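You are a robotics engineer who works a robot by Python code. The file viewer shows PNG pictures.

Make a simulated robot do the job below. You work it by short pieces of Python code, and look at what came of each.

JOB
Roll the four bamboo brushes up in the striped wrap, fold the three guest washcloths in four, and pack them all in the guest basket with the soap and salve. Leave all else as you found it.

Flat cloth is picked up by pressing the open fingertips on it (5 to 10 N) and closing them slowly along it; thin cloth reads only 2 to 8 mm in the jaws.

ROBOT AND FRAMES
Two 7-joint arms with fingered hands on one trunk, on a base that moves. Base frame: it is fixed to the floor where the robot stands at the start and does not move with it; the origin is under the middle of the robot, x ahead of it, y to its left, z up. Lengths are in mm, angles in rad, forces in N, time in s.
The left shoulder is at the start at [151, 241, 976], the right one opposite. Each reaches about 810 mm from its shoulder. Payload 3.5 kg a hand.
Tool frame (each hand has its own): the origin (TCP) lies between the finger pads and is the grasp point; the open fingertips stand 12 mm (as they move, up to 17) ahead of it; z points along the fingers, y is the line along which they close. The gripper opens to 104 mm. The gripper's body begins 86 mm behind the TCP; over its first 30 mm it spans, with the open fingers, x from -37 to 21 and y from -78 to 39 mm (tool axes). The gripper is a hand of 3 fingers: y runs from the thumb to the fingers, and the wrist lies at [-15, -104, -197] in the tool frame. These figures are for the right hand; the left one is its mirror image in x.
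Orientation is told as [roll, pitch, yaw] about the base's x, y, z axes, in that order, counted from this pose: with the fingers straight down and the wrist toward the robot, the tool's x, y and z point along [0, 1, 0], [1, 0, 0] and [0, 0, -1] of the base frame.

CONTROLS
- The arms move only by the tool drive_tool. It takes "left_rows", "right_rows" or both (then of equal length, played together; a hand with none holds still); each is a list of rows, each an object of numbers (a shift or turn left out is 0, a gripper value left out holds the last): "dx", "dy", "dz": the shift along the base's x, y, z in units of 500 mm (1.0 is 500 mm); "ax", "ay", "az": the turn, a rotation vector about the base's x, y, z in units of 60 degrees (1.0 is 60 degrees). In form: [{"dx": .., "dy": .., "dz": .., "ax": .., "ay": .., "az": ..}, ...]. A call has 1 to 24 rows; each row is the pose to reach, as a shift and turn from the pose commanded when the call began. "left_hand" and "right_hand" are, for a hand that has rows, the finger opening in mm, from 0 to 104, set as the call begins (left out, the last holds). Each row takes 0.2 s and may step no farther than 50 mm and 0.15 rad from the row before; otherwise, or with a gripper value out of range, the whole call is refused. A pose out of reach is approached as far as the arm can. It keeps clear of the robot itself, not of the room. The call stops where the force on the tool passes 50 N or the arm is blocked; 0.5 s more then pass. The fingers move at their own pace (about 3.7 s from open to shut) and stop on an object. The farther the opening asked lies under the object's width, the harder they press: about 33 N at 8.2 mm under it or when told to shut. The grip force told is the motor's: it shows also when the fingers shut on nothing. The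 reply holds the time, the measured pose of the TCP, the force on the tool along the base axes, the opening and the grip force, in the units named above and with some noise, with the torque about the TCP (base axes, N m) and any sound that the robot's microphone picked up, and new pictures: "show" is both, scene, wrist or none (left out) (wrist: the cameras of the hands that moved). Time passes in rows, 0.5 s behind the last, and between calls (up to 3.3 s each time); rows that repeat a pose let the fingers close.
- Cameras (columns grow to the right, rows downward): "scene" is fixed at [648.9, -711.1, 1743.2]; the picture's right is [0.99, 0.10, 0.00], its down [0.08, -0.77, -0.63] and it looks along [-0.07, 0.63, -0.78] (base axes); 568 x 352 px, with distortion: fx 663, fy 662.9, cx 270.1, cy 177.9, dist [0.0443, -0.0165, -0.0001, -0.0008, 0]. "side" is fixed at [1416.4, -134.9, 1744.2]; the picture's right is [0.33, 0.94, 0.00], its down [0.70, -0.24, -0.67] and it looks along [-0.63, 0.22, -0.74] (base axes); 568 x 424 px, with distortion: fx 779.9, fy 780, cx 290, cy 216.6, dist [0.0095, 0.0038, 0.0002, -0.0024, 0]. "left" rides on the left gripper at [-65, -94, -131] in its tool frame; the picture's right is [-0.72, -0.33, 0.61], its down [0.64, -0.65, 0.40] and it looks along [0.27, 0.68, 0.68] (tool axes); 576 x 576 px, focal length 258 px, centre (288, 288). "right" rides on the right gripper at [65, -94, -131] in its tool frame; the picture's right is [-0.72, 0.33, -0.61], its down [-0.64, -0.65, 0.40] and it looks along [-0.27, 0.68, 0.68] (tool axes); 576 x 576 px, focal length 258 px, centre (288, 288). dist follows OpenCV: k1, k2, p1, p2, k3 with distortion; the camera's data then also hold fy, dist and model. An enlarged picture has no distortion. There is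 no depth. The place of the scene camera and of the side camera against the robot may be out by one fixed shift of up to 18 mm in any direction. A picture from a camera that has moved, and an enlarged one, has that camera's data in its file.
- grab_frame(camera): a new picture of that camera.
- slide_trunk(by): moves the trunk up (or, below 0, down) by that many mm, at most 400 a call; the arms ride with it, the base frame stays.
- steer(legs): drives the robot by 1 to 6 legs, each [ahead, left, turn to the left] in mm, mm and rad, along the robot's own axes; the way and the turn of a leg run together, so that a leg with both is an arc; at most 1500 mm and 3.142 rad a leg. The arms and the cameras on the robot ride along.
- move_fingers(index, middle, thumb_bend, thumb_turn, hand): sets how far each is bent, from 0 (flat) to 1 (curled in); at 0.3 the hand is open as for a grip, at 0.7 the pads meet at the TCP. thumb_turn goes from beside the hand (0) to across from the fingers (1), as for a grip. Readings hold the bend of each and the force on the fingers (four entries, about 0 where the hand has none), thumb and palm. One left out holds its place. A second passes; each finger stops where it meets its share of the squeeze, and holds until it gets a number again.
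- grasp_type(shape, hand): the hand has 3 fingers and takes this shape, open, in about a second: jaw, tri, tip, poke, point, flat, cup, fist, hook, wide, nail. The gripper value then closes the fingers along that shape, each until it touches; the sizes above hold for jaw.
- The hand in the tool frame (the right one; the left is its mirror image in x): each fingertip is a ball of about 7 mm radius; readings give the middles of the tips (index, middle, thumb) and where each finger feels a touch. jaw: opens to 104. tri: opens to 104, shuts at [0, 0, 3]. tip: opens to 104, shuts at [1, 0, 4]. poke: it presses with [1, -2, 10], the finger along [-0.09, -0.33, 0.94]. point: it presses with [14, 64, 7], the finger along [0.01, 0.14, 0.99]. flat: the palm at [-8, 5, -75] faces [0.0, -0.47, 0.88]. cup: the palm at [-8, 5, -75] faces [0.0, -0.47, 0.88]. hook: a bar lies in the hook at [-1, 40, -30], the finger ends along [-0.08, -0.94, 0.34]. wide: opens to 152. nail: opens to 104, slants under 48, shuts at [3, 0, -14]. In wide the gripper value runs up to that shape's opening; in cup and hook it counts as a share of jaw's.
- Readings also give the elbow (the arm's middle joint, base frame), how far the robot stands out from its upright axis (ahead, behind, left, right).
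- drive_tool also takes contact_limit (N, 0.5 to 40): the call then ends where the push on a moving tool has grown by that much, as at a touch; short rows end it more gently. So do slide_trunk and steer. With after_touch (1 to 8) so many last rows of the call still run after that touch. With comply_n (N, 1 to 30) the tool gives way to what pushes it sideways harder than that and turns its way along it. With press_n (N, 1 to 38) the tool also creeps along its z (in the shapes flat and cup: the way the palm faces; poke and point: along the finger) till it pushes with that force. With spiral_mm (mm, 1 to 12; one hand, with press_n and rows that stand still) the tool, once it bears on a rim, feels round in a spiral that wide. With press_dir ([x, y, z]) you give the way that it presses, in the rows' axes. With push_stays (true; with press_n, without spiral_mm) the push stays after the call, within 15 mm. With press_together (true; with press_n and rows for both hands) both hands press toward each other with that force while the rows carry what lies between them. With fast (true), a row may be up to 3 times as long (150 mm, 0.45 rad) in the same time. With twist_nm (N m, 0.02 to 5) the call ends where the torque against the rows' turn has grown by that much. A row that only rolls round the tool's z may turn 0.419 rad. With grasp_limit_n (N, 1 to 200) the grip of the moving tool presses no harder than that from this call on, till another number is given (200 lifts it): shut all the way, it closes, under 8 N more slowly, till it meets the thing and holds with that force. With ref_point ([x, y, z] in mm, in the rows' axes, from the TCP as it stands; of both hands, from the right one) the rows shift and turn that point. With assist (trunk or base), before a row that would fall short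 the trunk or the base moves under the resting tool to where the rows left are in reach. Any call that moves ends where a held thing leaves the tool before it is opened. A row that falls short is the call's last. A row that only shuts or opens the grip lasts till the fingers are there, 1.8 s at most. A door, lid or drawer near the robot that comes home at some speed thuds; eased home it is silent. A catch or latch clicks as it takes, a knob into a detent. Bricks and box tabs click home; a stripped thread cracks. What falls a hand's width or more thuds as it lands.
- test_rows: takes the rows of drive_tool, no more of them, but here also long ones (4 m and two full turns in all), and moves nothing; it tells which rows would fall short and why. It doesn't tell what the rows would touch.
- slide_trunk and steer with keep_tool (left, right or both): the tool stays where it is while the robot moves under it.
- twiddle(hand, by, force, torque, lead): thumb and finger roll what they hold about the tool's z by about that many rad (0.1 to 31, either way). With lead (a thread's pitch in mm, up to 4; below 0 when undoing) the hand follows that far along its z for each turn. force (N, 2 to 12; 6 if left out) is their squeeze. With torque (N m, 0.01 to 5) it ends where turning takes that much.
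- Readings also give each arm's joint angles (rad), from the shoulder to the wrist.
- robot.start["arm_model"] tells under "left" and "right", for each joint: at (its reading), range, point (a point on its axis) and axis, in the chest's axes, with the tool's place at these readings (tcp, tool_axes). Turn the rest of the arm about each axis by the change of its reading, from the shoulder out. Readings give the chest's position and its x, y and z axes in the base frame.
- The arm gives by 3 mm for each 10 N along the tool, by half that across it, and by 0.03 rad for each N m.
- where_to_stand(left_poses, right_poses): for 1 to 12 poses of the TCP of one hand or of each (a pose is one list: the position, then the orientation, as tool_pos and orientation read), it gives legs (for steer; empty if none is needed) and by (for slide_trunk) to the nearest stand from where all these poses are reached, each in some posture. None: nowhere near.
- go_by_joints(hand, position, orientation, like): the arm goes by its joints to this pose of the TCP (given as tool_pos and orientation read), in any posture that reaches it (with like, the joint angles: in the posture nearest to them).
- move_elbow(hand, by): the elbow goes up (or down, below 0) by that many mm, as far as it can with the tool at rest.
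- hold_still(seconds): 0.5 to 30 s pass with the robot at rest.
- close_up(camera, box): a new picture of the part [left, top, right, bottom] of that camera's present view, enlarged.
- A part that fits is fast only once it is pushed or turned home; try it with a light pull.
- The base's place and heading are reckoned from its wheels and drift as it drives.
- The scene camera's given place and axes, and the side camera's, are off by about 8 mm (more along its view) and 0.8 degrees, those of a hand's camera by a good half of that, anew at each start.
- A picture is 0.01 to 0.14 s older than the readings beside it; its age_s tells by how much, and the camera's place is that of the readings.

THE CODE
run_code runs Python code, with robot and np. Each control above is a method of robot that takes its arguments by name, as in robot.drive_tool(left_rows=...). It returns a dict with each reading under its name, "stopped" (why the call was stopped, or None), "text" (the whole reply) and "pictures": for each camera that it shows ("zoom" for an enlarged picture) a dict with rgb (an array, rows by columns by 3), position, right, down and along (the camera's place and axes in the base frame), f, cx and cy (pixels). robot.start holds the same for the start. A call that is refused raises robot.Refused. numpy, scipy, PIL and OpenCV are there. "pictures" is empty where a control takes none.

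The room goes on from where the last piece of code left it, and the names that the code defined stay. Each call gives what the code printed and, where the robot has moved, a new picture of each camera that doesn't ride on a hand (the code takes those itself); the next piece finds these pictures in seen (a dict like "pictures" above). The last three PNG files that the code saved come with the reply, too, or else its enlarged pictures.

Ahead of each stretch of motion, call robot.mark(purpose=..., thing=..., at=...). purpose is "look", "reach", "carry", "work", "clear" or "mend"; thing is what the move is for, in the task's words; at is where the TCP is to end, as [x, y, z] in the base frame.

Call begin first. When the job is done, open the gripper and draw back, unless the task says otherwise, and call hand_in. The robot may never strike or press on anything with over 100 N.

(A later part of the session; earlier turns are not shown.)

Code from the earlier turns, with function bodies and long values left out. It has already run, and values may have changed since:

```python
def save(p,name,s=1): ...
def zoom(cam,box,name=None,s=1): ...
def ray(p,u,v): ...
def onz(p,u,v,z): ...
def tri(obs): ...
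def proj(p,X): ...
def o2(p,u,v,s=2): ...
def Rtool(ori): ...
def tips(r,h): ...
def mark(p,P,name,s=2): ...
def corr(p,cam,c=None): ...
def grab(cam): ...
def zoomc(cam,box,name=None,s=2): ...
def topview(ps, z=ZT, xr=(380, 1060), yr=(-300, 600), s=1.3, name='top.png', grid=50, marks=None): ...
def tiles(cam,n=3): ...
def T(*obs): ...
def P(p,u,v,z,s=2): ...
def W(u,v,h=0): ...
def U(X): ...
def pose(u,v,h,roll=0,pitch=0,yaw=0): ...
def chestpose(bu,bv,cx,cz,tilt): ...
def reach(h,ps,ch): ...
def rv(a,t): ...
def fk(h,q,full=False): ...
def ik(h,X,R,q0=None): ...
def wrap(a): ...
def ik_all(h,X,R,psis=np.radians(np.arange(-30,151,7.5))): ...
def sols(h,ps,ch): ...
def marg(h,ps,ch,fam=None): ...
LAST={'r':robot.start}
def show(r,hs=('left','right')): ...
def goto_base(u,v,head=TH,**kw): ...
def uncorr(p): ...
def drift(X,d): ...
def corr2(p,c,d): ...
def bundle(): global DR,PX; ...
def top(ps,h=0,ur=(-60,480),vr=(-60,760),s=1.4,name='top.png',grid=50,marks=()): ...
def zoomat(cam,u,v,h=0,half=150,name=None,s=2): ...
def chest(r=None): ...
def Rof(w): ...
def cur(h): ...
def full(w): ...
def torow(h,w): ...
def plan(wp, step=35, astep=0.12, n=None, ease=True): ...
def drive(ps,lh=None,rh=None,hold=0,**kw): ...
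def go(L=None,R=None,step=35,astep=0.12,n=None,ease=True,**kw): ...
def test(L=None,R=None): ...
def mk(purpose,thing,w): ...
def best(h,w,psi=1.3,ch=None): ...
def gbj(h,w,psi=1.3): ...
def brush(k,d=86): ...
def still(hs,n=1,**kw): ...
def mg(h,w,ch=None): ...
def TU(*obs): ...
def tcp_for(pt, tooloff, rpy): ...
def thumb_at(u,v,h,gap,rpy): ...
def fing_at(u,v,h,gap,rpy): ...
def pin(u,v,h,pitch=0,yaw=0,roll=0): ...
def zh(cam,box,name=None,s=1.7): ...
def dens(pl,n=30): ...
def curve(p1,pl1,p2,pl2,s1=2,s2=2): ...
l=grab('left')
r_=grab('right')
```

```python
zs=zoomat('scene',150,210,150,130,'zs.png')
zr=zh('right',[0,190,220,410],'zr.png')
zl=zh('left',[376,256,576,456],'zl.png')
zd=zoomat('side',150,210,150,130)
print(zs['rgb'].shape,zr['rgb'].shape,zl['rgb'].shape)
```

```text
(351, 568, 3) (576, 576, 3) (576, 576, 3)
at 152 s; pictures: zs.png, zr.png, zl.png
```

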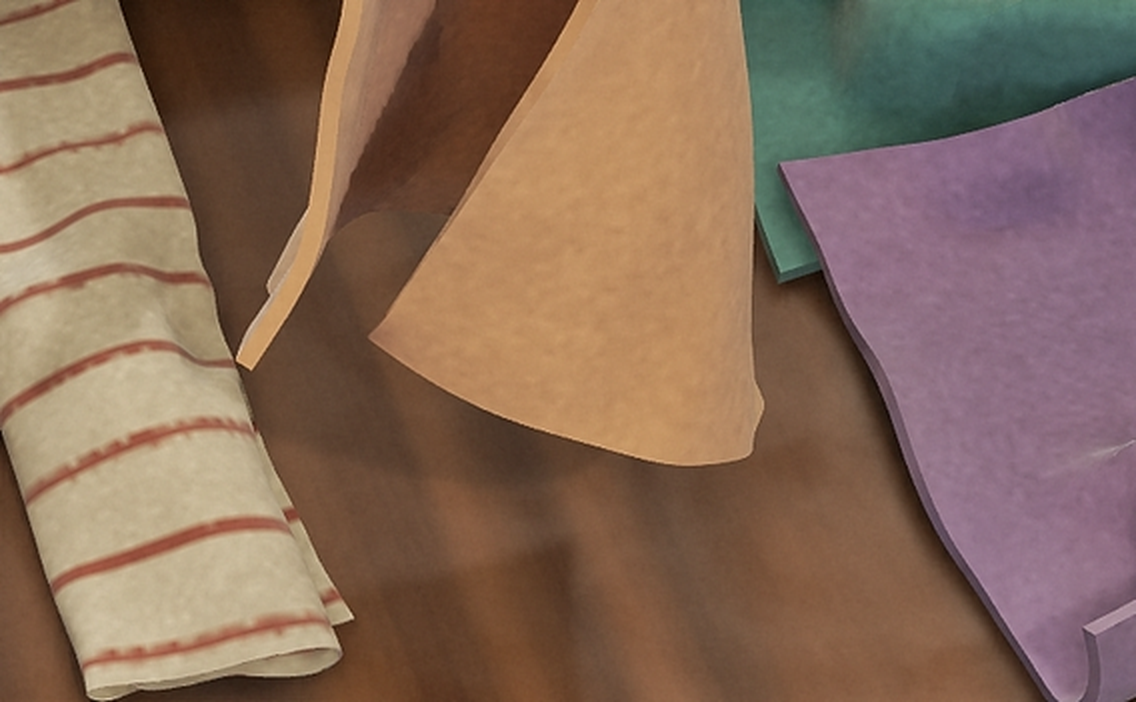

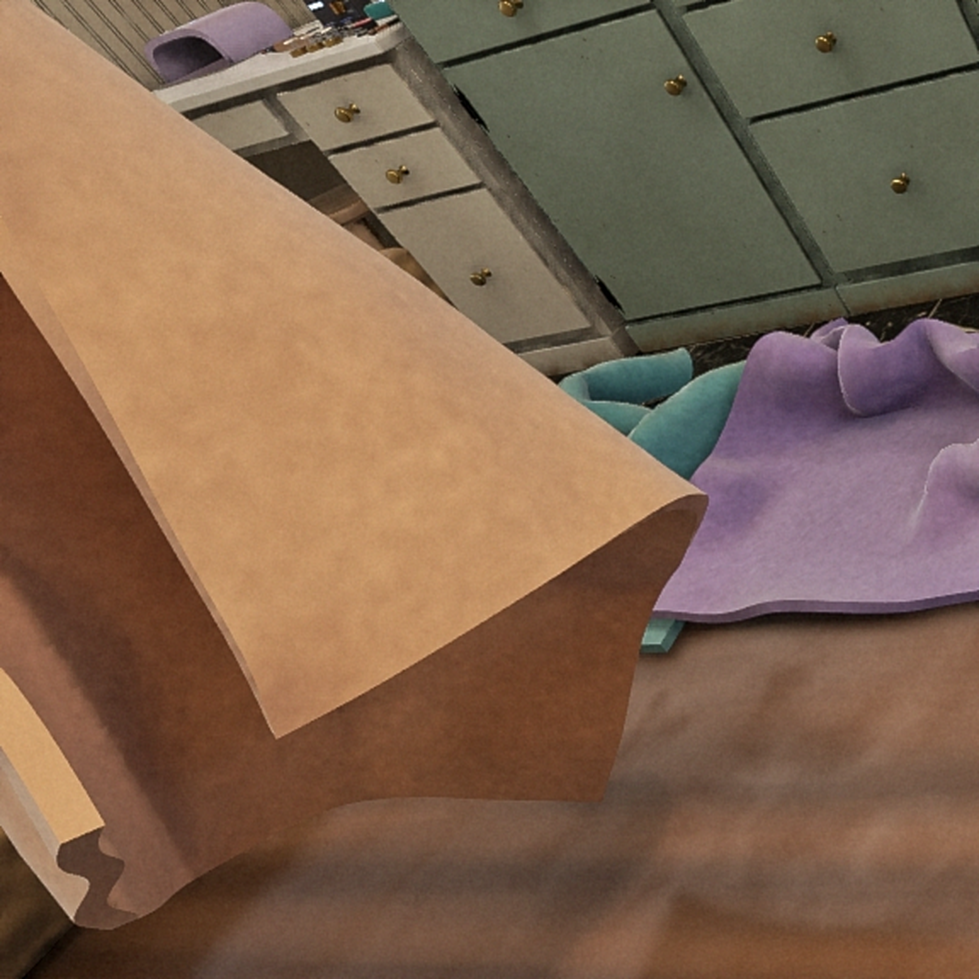

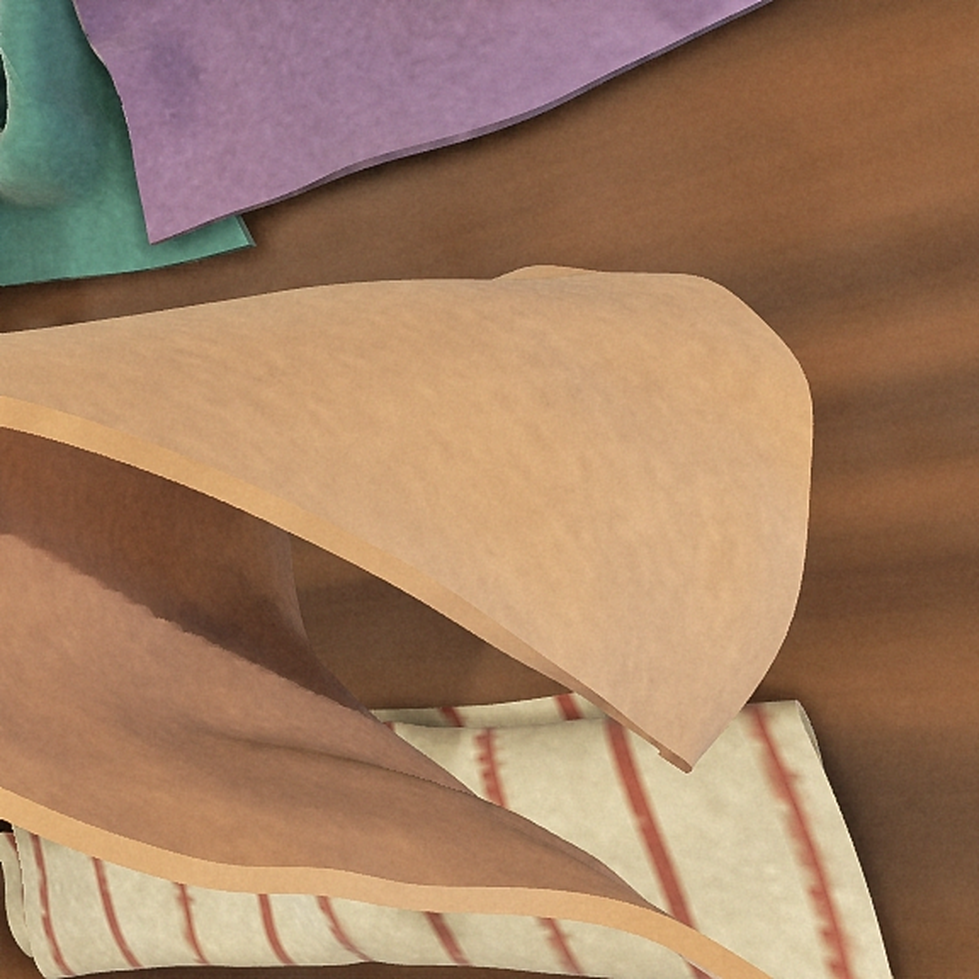

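```python
print(TU((zs,370,337,2),(zr,275,738,1.7),(zl,690,770,1.7)))
print('edge CD',curve(zs,[(370,337),(400,297),(440,238),(490,155),(550,60)],zr,[(275,738),(240,660),(190,565),(130,470),(70,375),(0,272)],2,1.7))
print('edge DB',curve(zs,[(370,337),(420,372),(490,410),(580,442),(680,465),(745,457)],zr,[(275,738),(350,697),(450,640),(550,580),(640,520),(695,493),(708,498)],2,1.7))
print('A',TU((zs,246,366,2),(zr,80,835,1.7)))
zs=zoomat('scene',150,210,150,130,'zs.png')
zl=zh('left',[376,256,576,456],'zl.png')
s=grab('side');save(s,'d.png',2)
```

```text
(array([111.8, 225.7, 144.7]), [6.6, 9.5, 3.7])
edge CD [[117.5 235.6 136.7  14.8]
 [128.5 255.2 126.7   8.8]
 [144.7 284.9 111.6   0.5]
 [156.7 287.5 135.    0. ]
 [162.9 271.2 182.    0. ]]
edge DB [[117.5 235.6 136.7  14.8]
 [117.8 219.8 143.    2.5]
 [127.9 203.7 144.7   0. ]
 [144.9 190.3 143.2   0.2]
 [165.  179.  141.6   0.2]
 [183.2 183.2 133.4   0. ]]
A (array([ 85.6, 223. , 152.7]), [9.7, 9.7])
at 154 s; pictures: zs.png, zl.png, d.png
```

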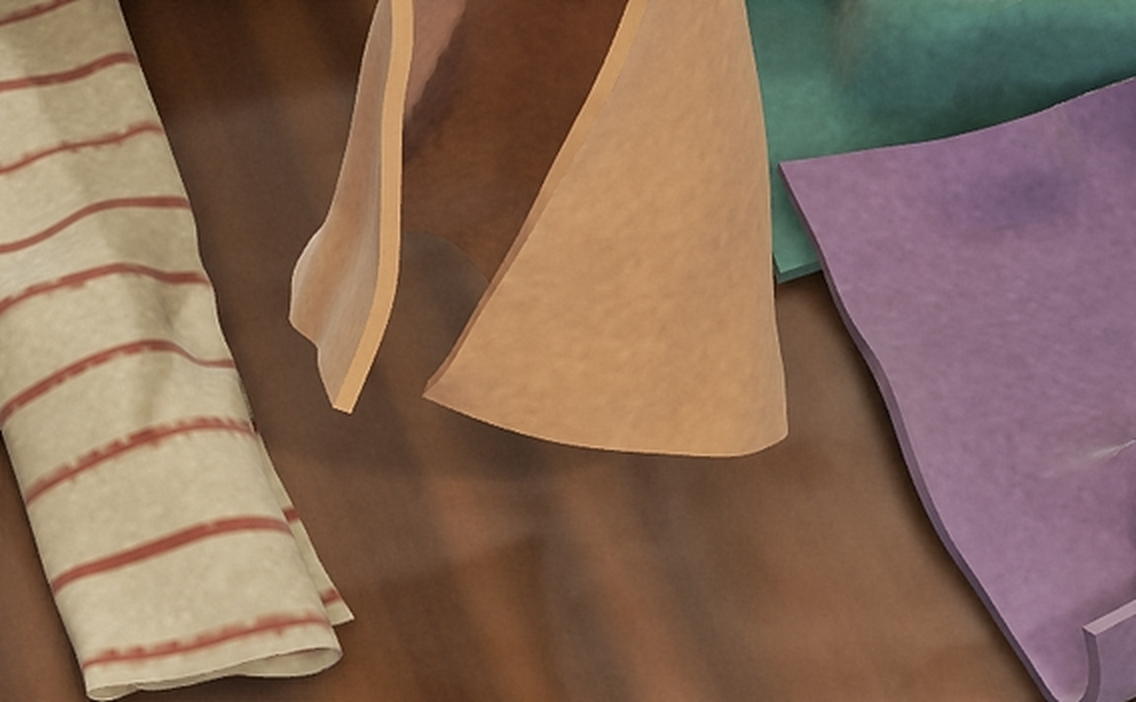

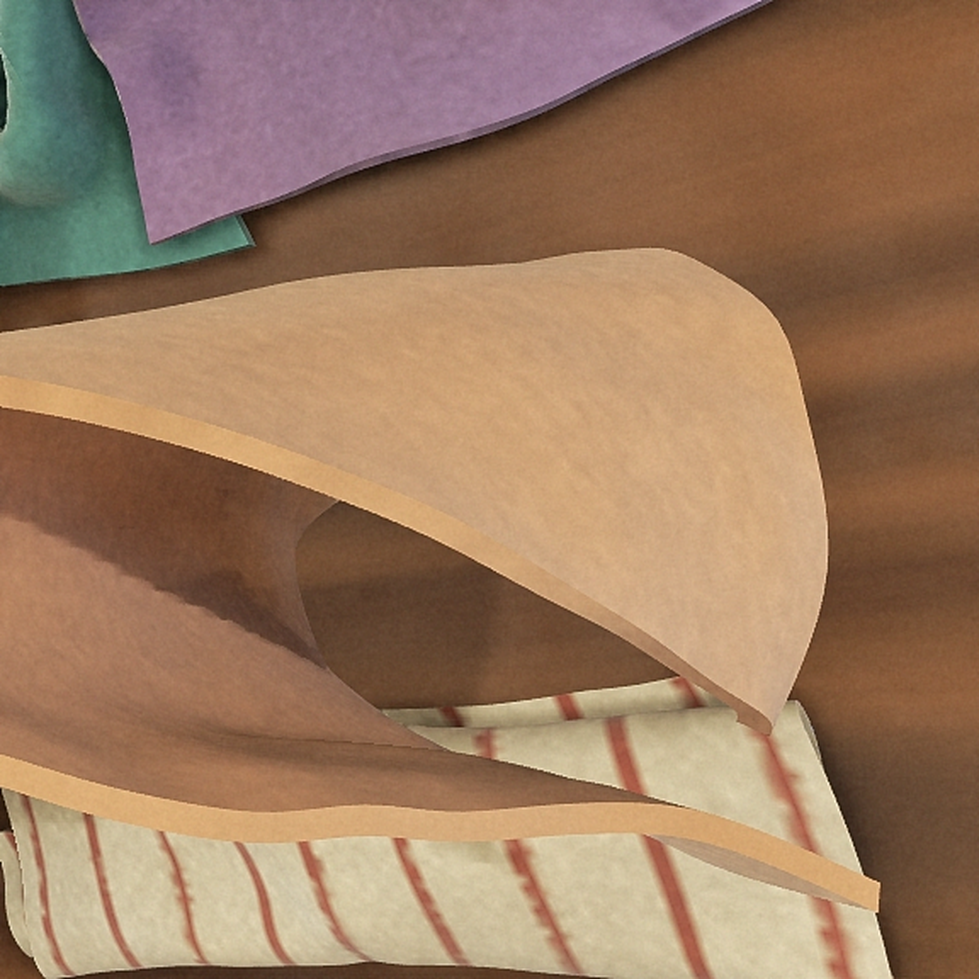

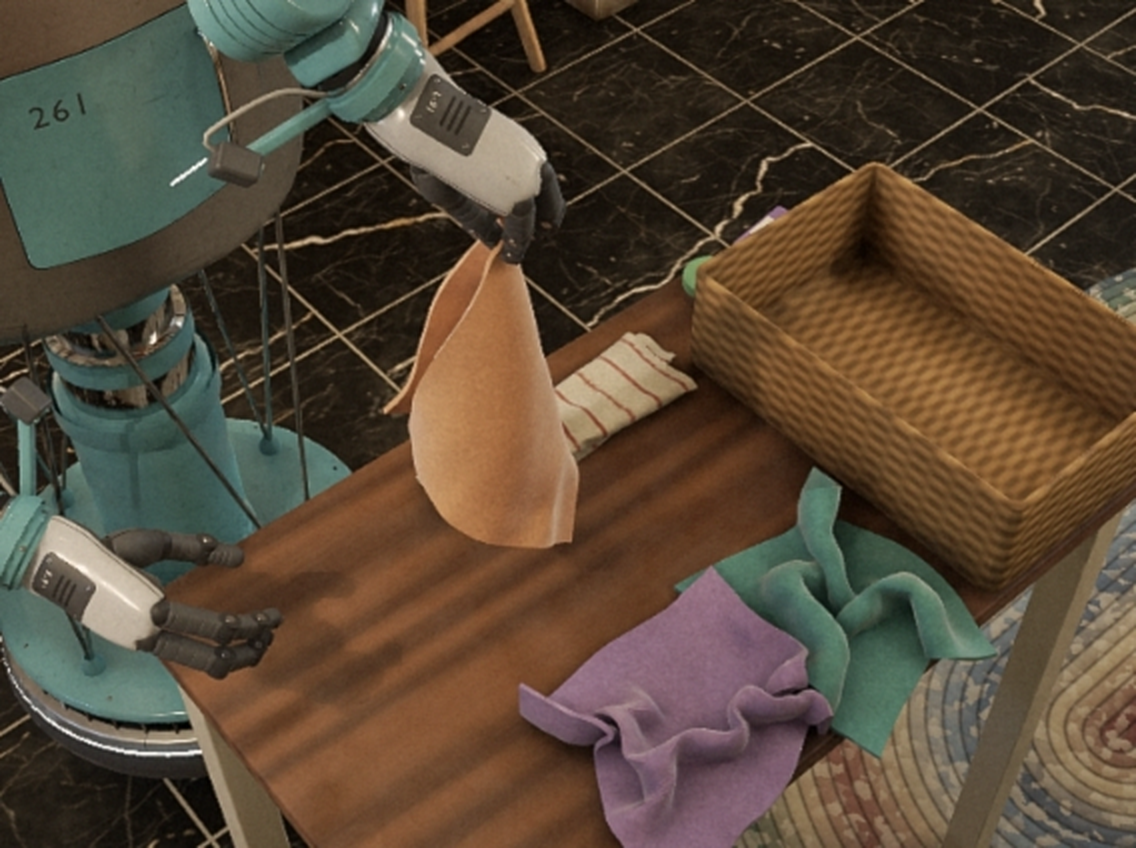

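```python
zs=zoomat('scene',150,230,190,170,'zs.png')
zr=zh('right',[0,130,260,390],'zr.png')
zl=zh('left',[296,220,576,500],'zl.png')
```

```text
at 154 s; pictures: zs.png, zr.png, zl.png
```

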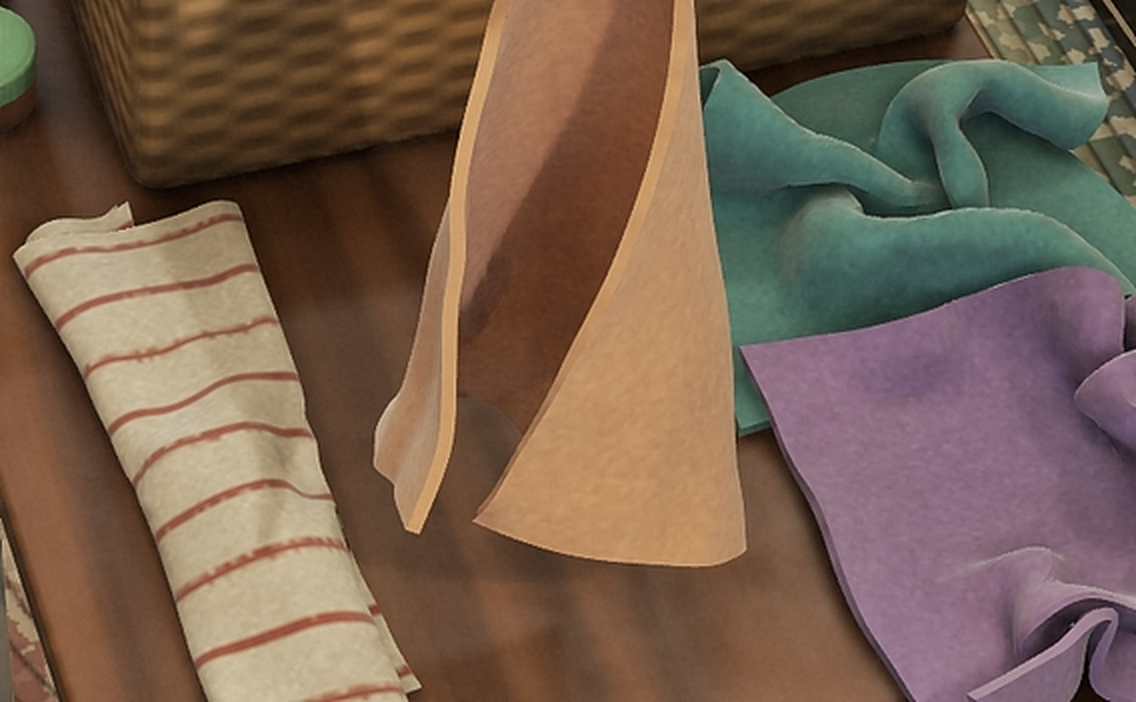

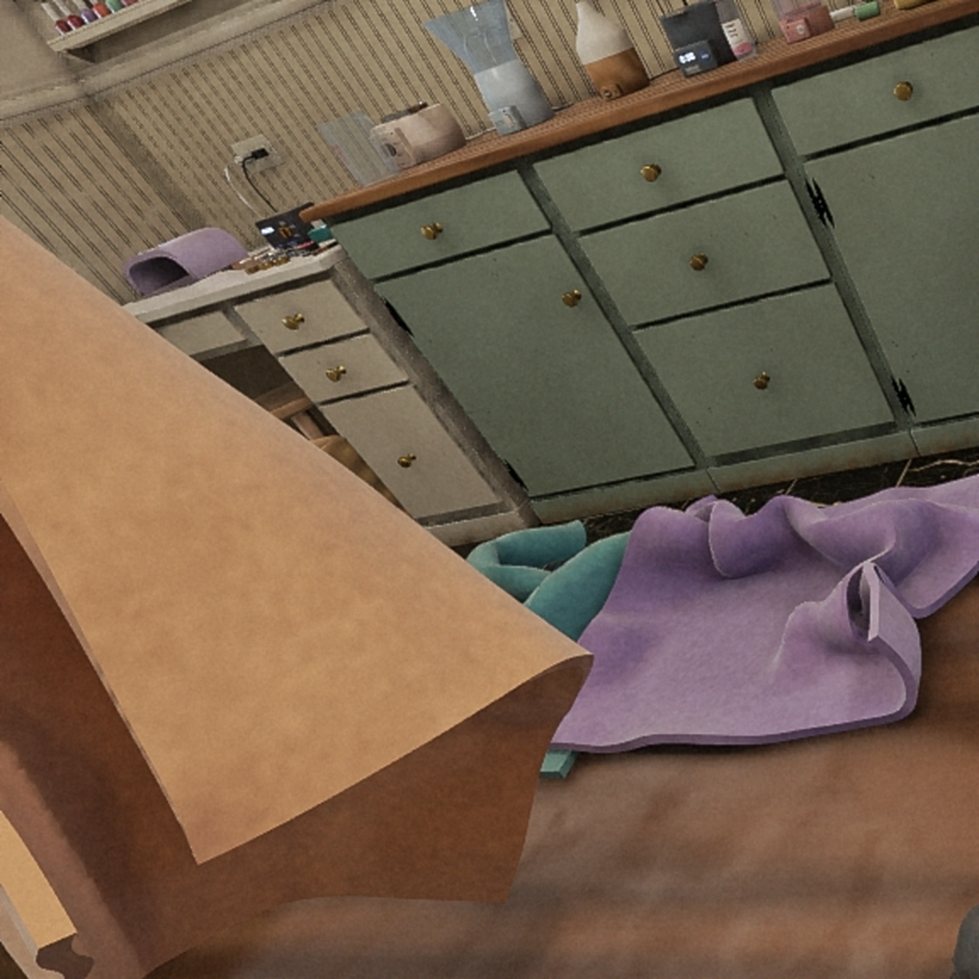

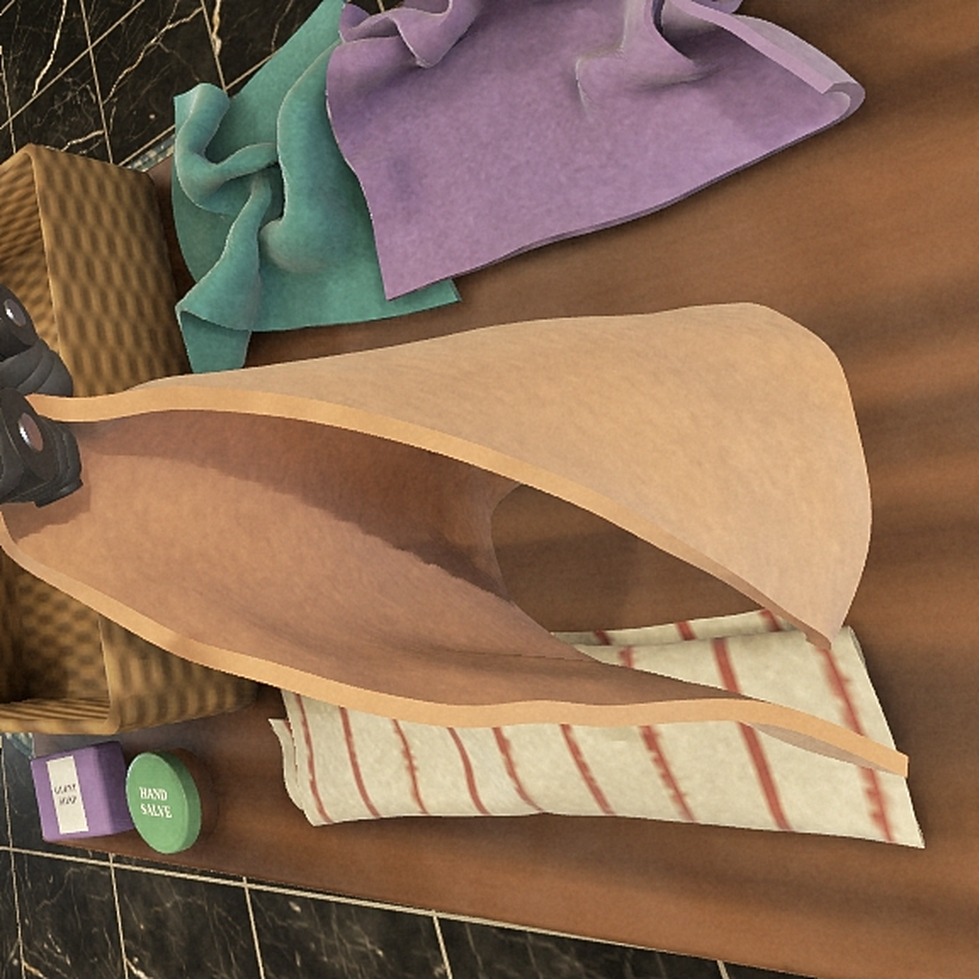

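```python
print(TU((zs,475,519,2),(zr,198,864,1.7),(zl,828,645,1.7)))
print('A',TU((zs,412,530,2),(zr,56,940,1.7),(zl,906,766,1.7)))
print('edge CD',curve(zs,[(475,519),(505,475),(540,420),(580,340),(620,255),(655,170),(675,90),(684,10)],zl,[(828,645),(780,608),(720,570),(640,527),(560,485),(470,452),(380,425),(290,407),(200,398),(120,405),(40,403)],2,1.7))
print('edge DB',curve(zs,[(475,519),(520,538),(580,555),(640,564),(700,567),(744,552)],zr,[(198,864),(280,820),(380,765),(470,715),(540,675),(580,657),(593,657)],2,1.7))
print('edge CA',curve(zs,[(412,530),(432,485),(447,430),(450,330),(457,240),(462,150),(480,70)],zl,[(906,766),(840,735),(770,711),(700,707),(620,713),(540,712),(460,715),(380,700),(280,675),(190,648),(100,605),(20,555)],2,1.7))
print('B',TU((zr,505,902,1.7),(grab('side'),572,543,2)))
```

```text
(array([113.5, 211.2, 148.4]), [1.5, 2.7, 1.4])
A (array([ 90.6, 203.2, 159.9]), [1.5, 2.1, 1.1])
edge CD [[115.4 212.8 144.5   0. ]
 [124.  212.8 162.2   0. ]
 [137.6 222.1 172.9   0. ]
 [148.9 224.6 202.3   0. ]
 [153.1 212.9 248.5   0.5]
 [148.2 185.8 308.5   0.4]
 [161.1 206.8 315.1   0. ]
 [168.4 223.  327.8   0.1]]
edge DB [[113.9 209.  149.2   0. ]
 [125.  199.  148.1   0. ]
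 [141.4 190.2 144.8   0. ]
 [159.5 185.8 139.7   0.1]
 [179.4 185.2 132.3   0.1]
 [199.8 201.  116.3   3.9]]
edge CA [[ 91.6 203.9 157.4   0.7]
 [ 97.4 203.6 176.3   0.1]
 [105.3 215.4 185.6   0.1]
 [108.6 227.  216.    0.1]
 [111.9 234.6 244.8   0. ]
 [115.9 245.8 268.9   0.1]
 [123.1 254.8 289.5   0.1]]
B (array([188. , 297.6,  22.7]), [2.0, 2.0])
at 154 s; pictures: none, as the robot has not moved
```

```python
for w in [(0,210,260,-0.5,0.3,1.0),(0,210,260,-0.3,0,1.0),(60,210,260,-0.5,0,1.1),(130,210,135,-0.5,0,1.2),(160,210,110,-0.5,0,1.2),(70,210,90,-0.6,0,1.2),(15,210,22,-0.7,0,1.2),(15,210,22,-0.7,0,1.5),(15,210,22,-0.7,0.3,1.5)]:
    print(w,mg('left',w))
print(mg('right',(95,225,138,1.3,0,-0.15)))
mk('reach','orange guest washcloth',(92,165,150))
r=go(L=[(175,262,313,0.38,0,0.45)],R=[(92,160,152,1.3,0,-0.15)],step=25,astep=0.1,rh=40,hold=2)
zs=zoomat('scene',130,210,150,130,'zs.png')
zr=zh('right',[100,170,380,450],'zr.png')
zl=zh('left',[296,220,576,500],'zl.png')
```

```text
(0, 210, 260, -0.5, 0.3, 1.0) (0.0, 142, array([ 2.55,  0.19, -1.96,  2.32,  1.56, -1.25, -3.  ]))
(0, 210, 260, -0.3, 0, 1.0) None
(60, 210, 260, -0.5, 0, 1.1) None
(130, 210, 135, -0.5, 0, 1.2) (0.05, 98, array([ 1.61,  0.09, -1.73,  1.73,  0.79, -1.95,  2.96]))
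(160, 210, 110, -0.5, 0, 1.2) (0.01, 75, array([ 1.3 ,  0.08, -1.44,  1.59,  0.37, -2.  ,  2.62]))
(70, 210, 90, -0.6, 0, 1.2) (0.19, 120, array([ 1.78, -0.06, -2.11,  1.9 ,  0.96, -1.79, -2.81]))
(15, 210, 22, -0.7, 0, 1.2) (0.15, 120, array([ 1.59, -0.19, -2.3 ,  1.89,  0.83, -1.86, -2.51]))
(15, 210, 22, -0.7, 0, 1.5) (0.05, 112, array([ 1.5 , -0.23, -2.19,  1.69,  1.  , -1.96, -2.44]))
(15, 210, 22, -0.7, 0.3, 1.5) (0.25, 112, array([ 1.57, -0.08, -2.16,  1.91,  0.89, -1.76, -2.27]))
(0.43, 68, array([ 0.83,  0.64, -1.28,  2.  , -0.32, -0.54,  2.57]))
t 155.4 stopped: None 
  left uvh [175.6 262.  312.3] rpy [ 0.38 -0.    0.45] F [ 0.9 -1.  -0.3] gap 0.0 grip 19.8 q [ 2.16  0.02 -1.81  1.24  1.36 -1.84  1.41] elb [-29. 408. 507.]
  right uvh [ 91.9 159.4 151.5] rpy [ 1.3  -0.   -0.16] F [-0.  -1.2 -2.8] gap 40.3 grip 0.1 q [ 0.56  0.76 -0.91  2.1   0.06 -0.41  2.11] elb [-206. -243.  182.]
   ["left joints allow a turn about the tool's z of: [2.094, -0.698]", "right joints allow a turn about the tool's z of: [2.269, -6.283]"]
at 157 s; pictures: scene, side, zs.png, zr.png, zl.png
```

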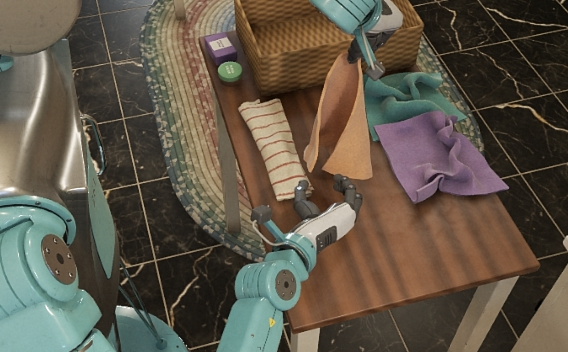

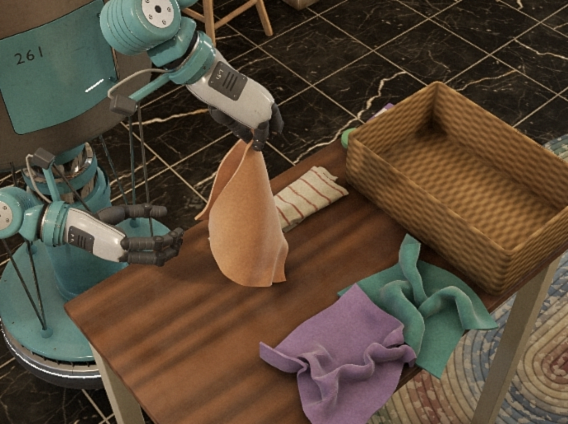

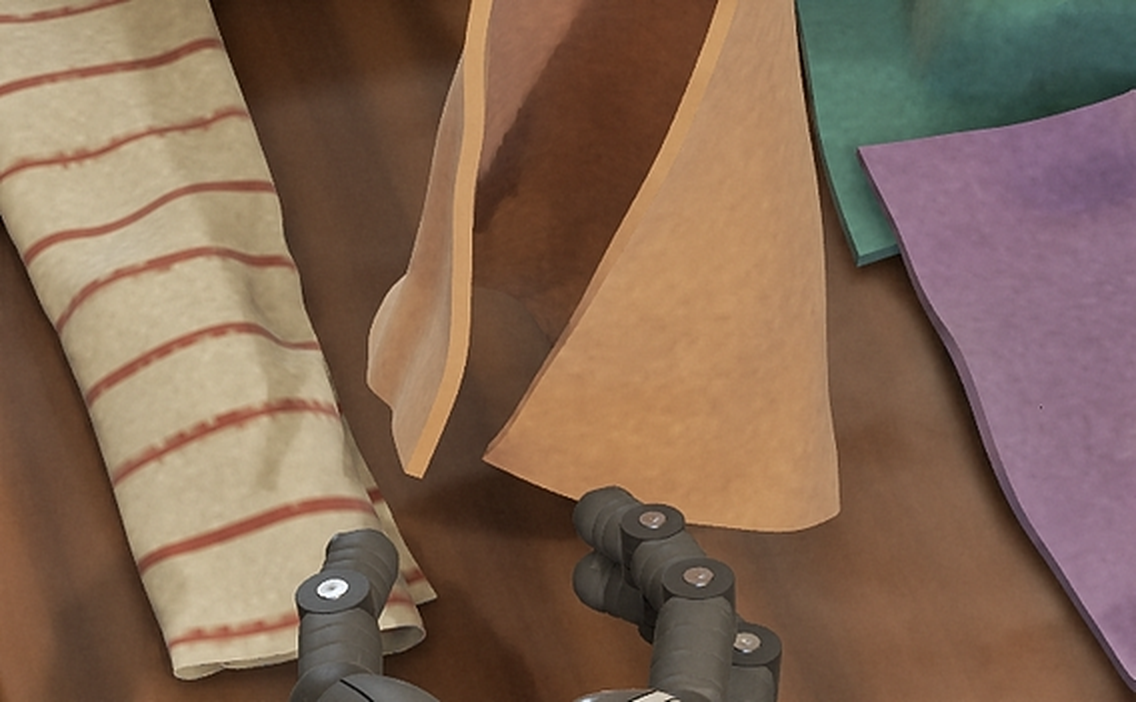

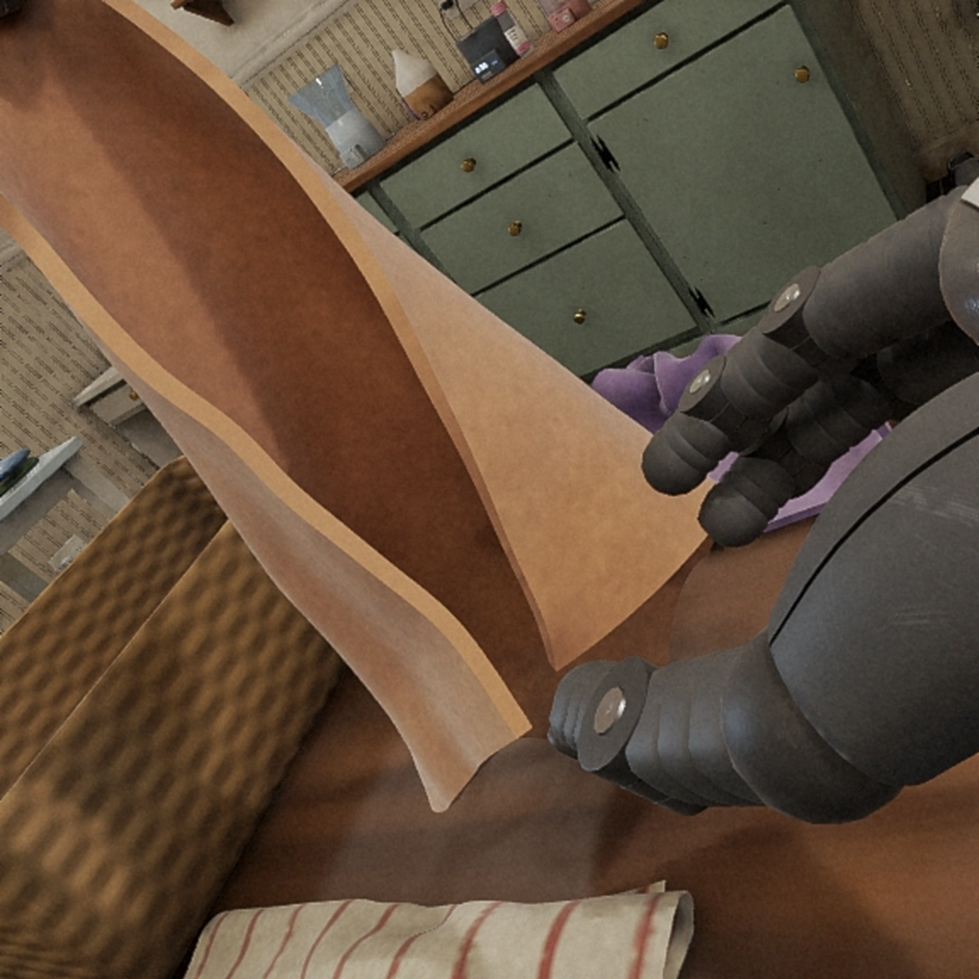

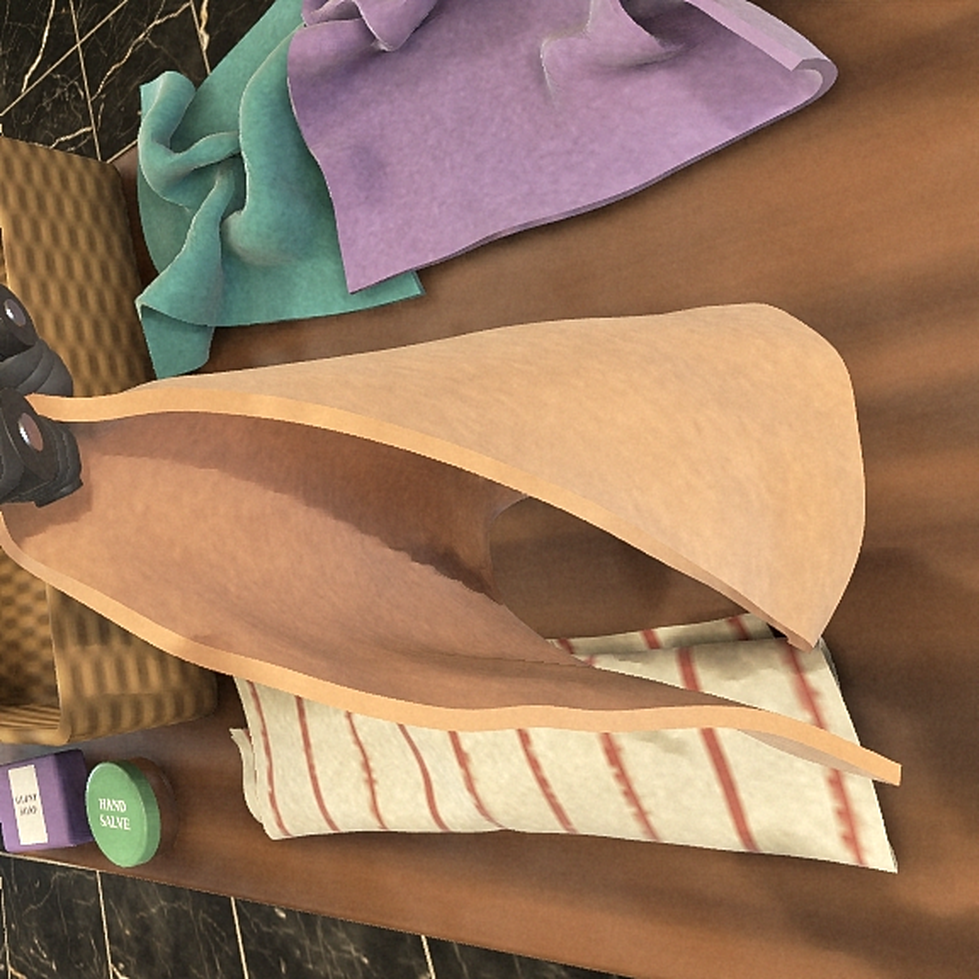

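```python
print('A',TU((zs,414,476,2),(zr,524,732,1.7),(zl,900,774,1.7)))
print('D',TU((zs,485,458,2),(zr,554,668,1.7),(zl,812,647,1.7)))
print('edge CA',curve(zs,[(414,476),(435,425),(455,365),(461,280),(466,190)],zr,[(524,732),(490,680),(450,620),(400,580),(340,535),(290,492),(240,440),(170,390),(100,325)],2,1.7))
print('AB',TU((zs,392,408,2),(zr,480,765,1.7)),TU((zs,368,384,2),(zr,440,812,1.7)))
for yaw in (-1.0,-1.3,-1.6):
  for roll in (0,-0.5):
    print(yaw,roll,[(lambda m: m and m[0])(mg('left',p+(roll,0,yaw))) for p in [(135,210,260),(70,210,190),(10,210,125),(-10,210,100),(70,210,80),(120,210,20)]])
for pitch in (0,0.3,0.6):
    print('R',pitch,[(lambda m: m and m[0])(mg('right',p+(0.26,pitch,0))) for p in [(135,-5,260),(70,-5,190),(10,-5,125),(-10,-5,100),(70,-5,80),(120,-5,20)]])
```

```text
A (array([ 88.6, 209.1, 123.3]), [3.8, 6.2, 2.6])
D (array([112.4, 217.7, 113.4]), [2.6, 5.1, 3.1])
edge CA [[ 90.8 215.  118.5   9.6]
 [106.8 240.8  99.    4.1]
 [117.9 255.1  99.3   0. ]
 [112.7 240.7 148.    0.1]
 [115.9 249.8 168.6   0.1]]
AB (array([ 96.4, 246.6, 103.1]), [3.3, 3.3]) (array([ 93.7, 265.7,  92.8]), [6.0, 6.0])
-1.0 0 [0.73, 0.49, 0.3, 0.25, 0.58, 0.88]
-1.0 -0.5 [0.8, 0.79, 0.57, 0.53, 0.91, 0.81]
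-1.3 0 [0.74, 0.61, 0.4, 0.35, 0.69, 0.85]
-1.3 -0.5 [0.58, 0.76, 0.78, 0.72, 0.85, 0.62]
-1.6 0 [0.66, 0.75, 0.52, 0.47, 0.83, 0.78]
-1.6 -0.5 [0.28, 0.53, 0.69, 0.74, 0.62, None]
R 0 [0.43, 0.16, None, None, 0.26, 0.57]
R 0.3 [0.51, 0.39, 0.18, 0.13, 0.46, 0.77]
R 0.6 [0.33, 0.42, 0.43, 0.37, 0.58, 0.7]
at 157 s; pictures: none, as the robot has not moved
```

```python
zs=zoomat('scene',130,210,150,130,'zs.png')
zr=zh('right',[100,170,380,450],'zr.png')
zl=zh('left',[296,220,576,500],'zl.png')
print(U(tips(LAST['r'],'right')[0]),proj(zs,tips(LAST['r'],'right'))*2,proj(zr,tips(LAST['r'],'right'))*1.7)
```

```text
[118.73 160.15 156.08] [[597.95 510.64]
 [600.06 568.93]
 [362.25 557.61]] [[680.42 461.45]
 [736.1  508.34]
 [611.29 701.12]]
at 157 s; pictures: zs.png, zr.png, zl.png
```

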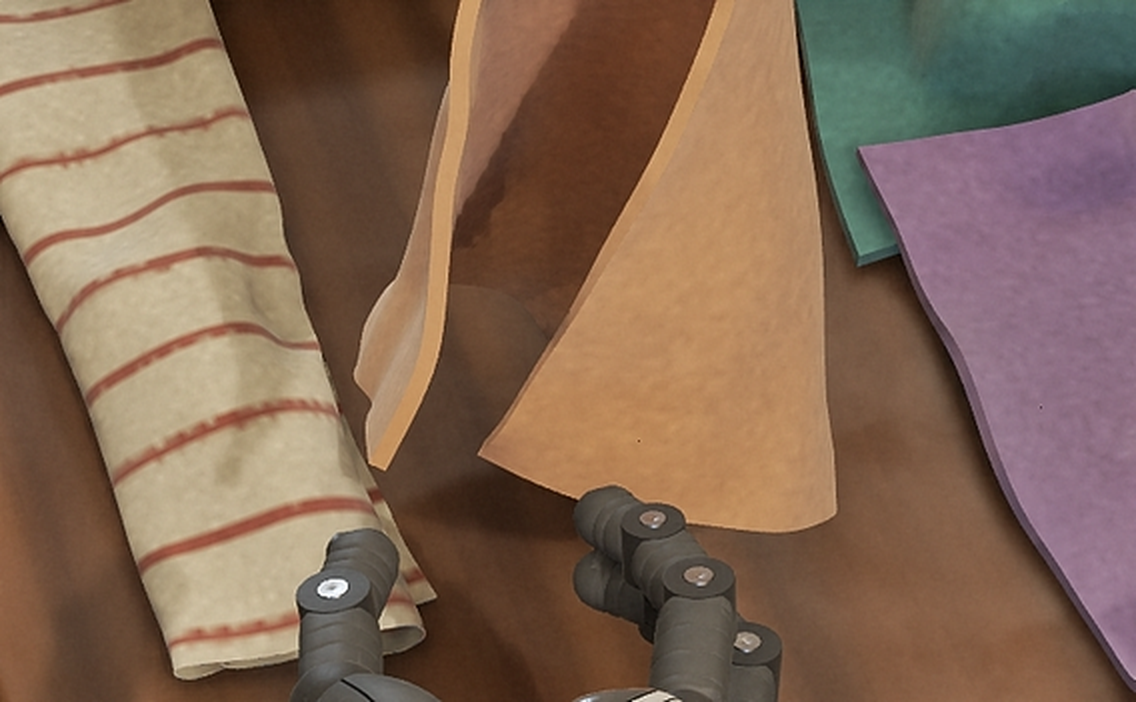

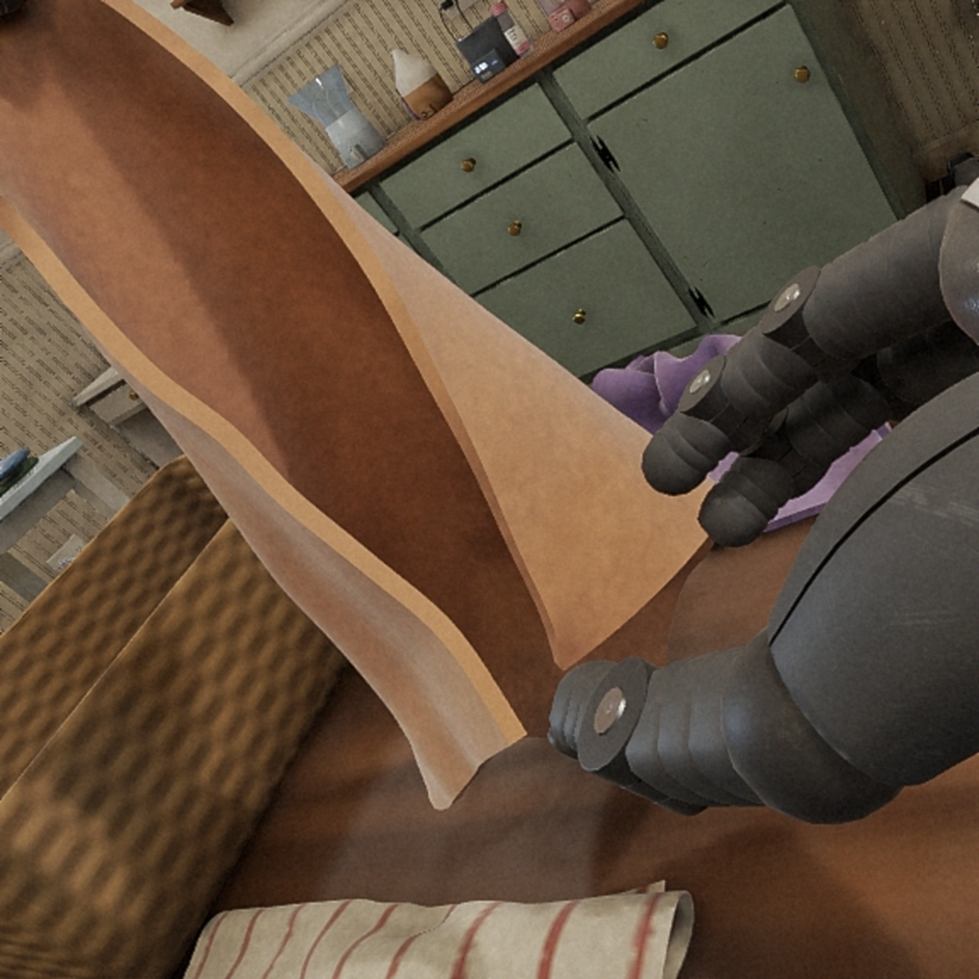

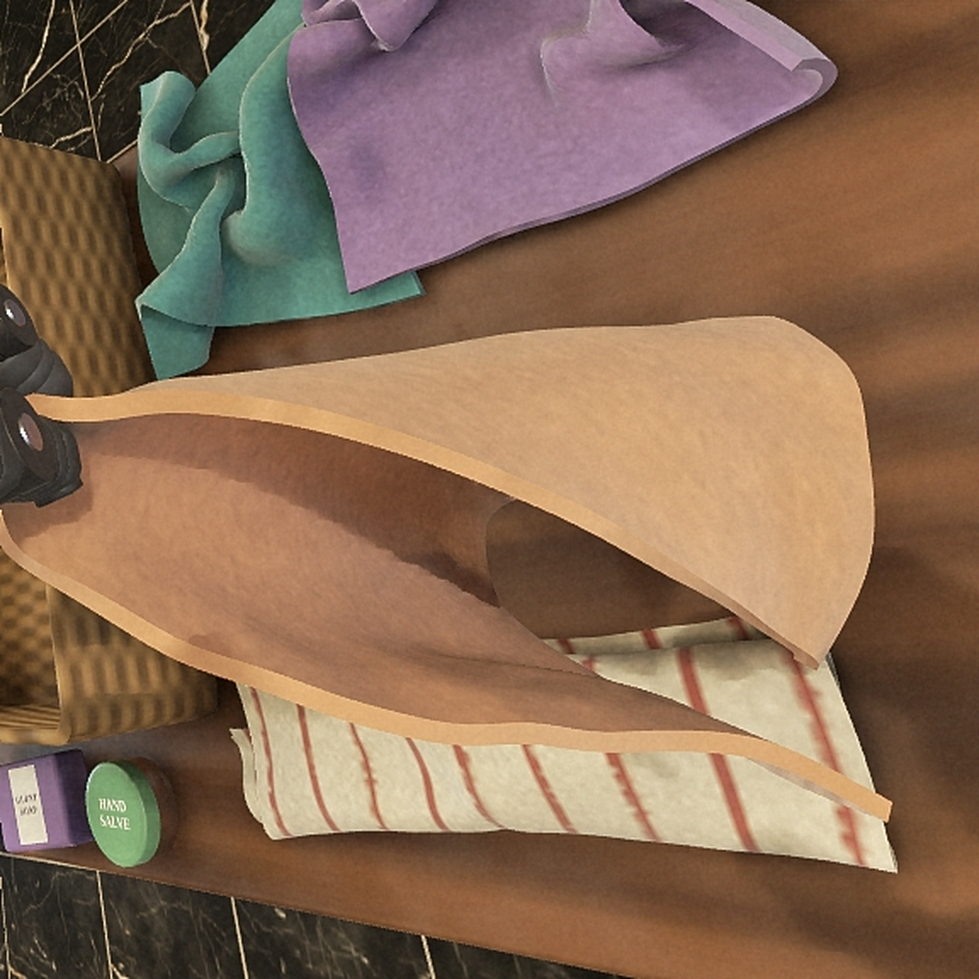

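```python
print('A',TU((zs,378,468,2),(zr,516,740,1.7),(zl,889,812,1.7)))
print('edge CA',curve(zs,[(378,468),(402,420),(428,362),(440,270),(455,190)],zr,[(516,740),(485,690),(445,625),(400,585),(340,540),(290,497),(240,445),(170,393),(100,325)],2,1.7))
rp=(1.3,0,-0.2)
pp=tcp_for((92,229,136),(0,-2,4),rp);print(pp)
mk('reach','orange guest washcloth',pp)
r=go(R=[(82,198,146)+rp,(86,220,140)+rp,tuple(pp)],step=[14,9,4],rh=26,ease=False)
zr=zh('right',[100,170,380,450],'zr.png')
zl=zh('left',[296,220,576,500],'zl.png')
```

```text
A (array([ 82.5, 211. , 125.9]), [2.0, 2.4, 0.4])
edge CA [[ 82.3 211.  126.1   4.5]
 [ 98.2 236.4 106.5   0.1]
 [104.6 237.7 124.3   0. ]
 [104.7 233.7 161.7   0.1]
 [112.2 246.8 172.8   0.1]]
[ 93.19 224.83 137.07   1.3    0.    -0.2 ]
t 159.3 stopped: None 
  right uvh [ 93.4 225.2 136.7] rpy [ 1.3  0.  -0.2] F [-0.4 -0.6 -1.7] gap 26.6 grip 0.1 q [ 0.53  0.5  -0.94  2.02 -0.09 -0.54  2.08] elb [-199. -177.  141.]
   ["right joints allow a turn about the tool's z of: [2.269, -5.585]"]
at 160 s; pictures: scene, side, zr.png, zl.png
```

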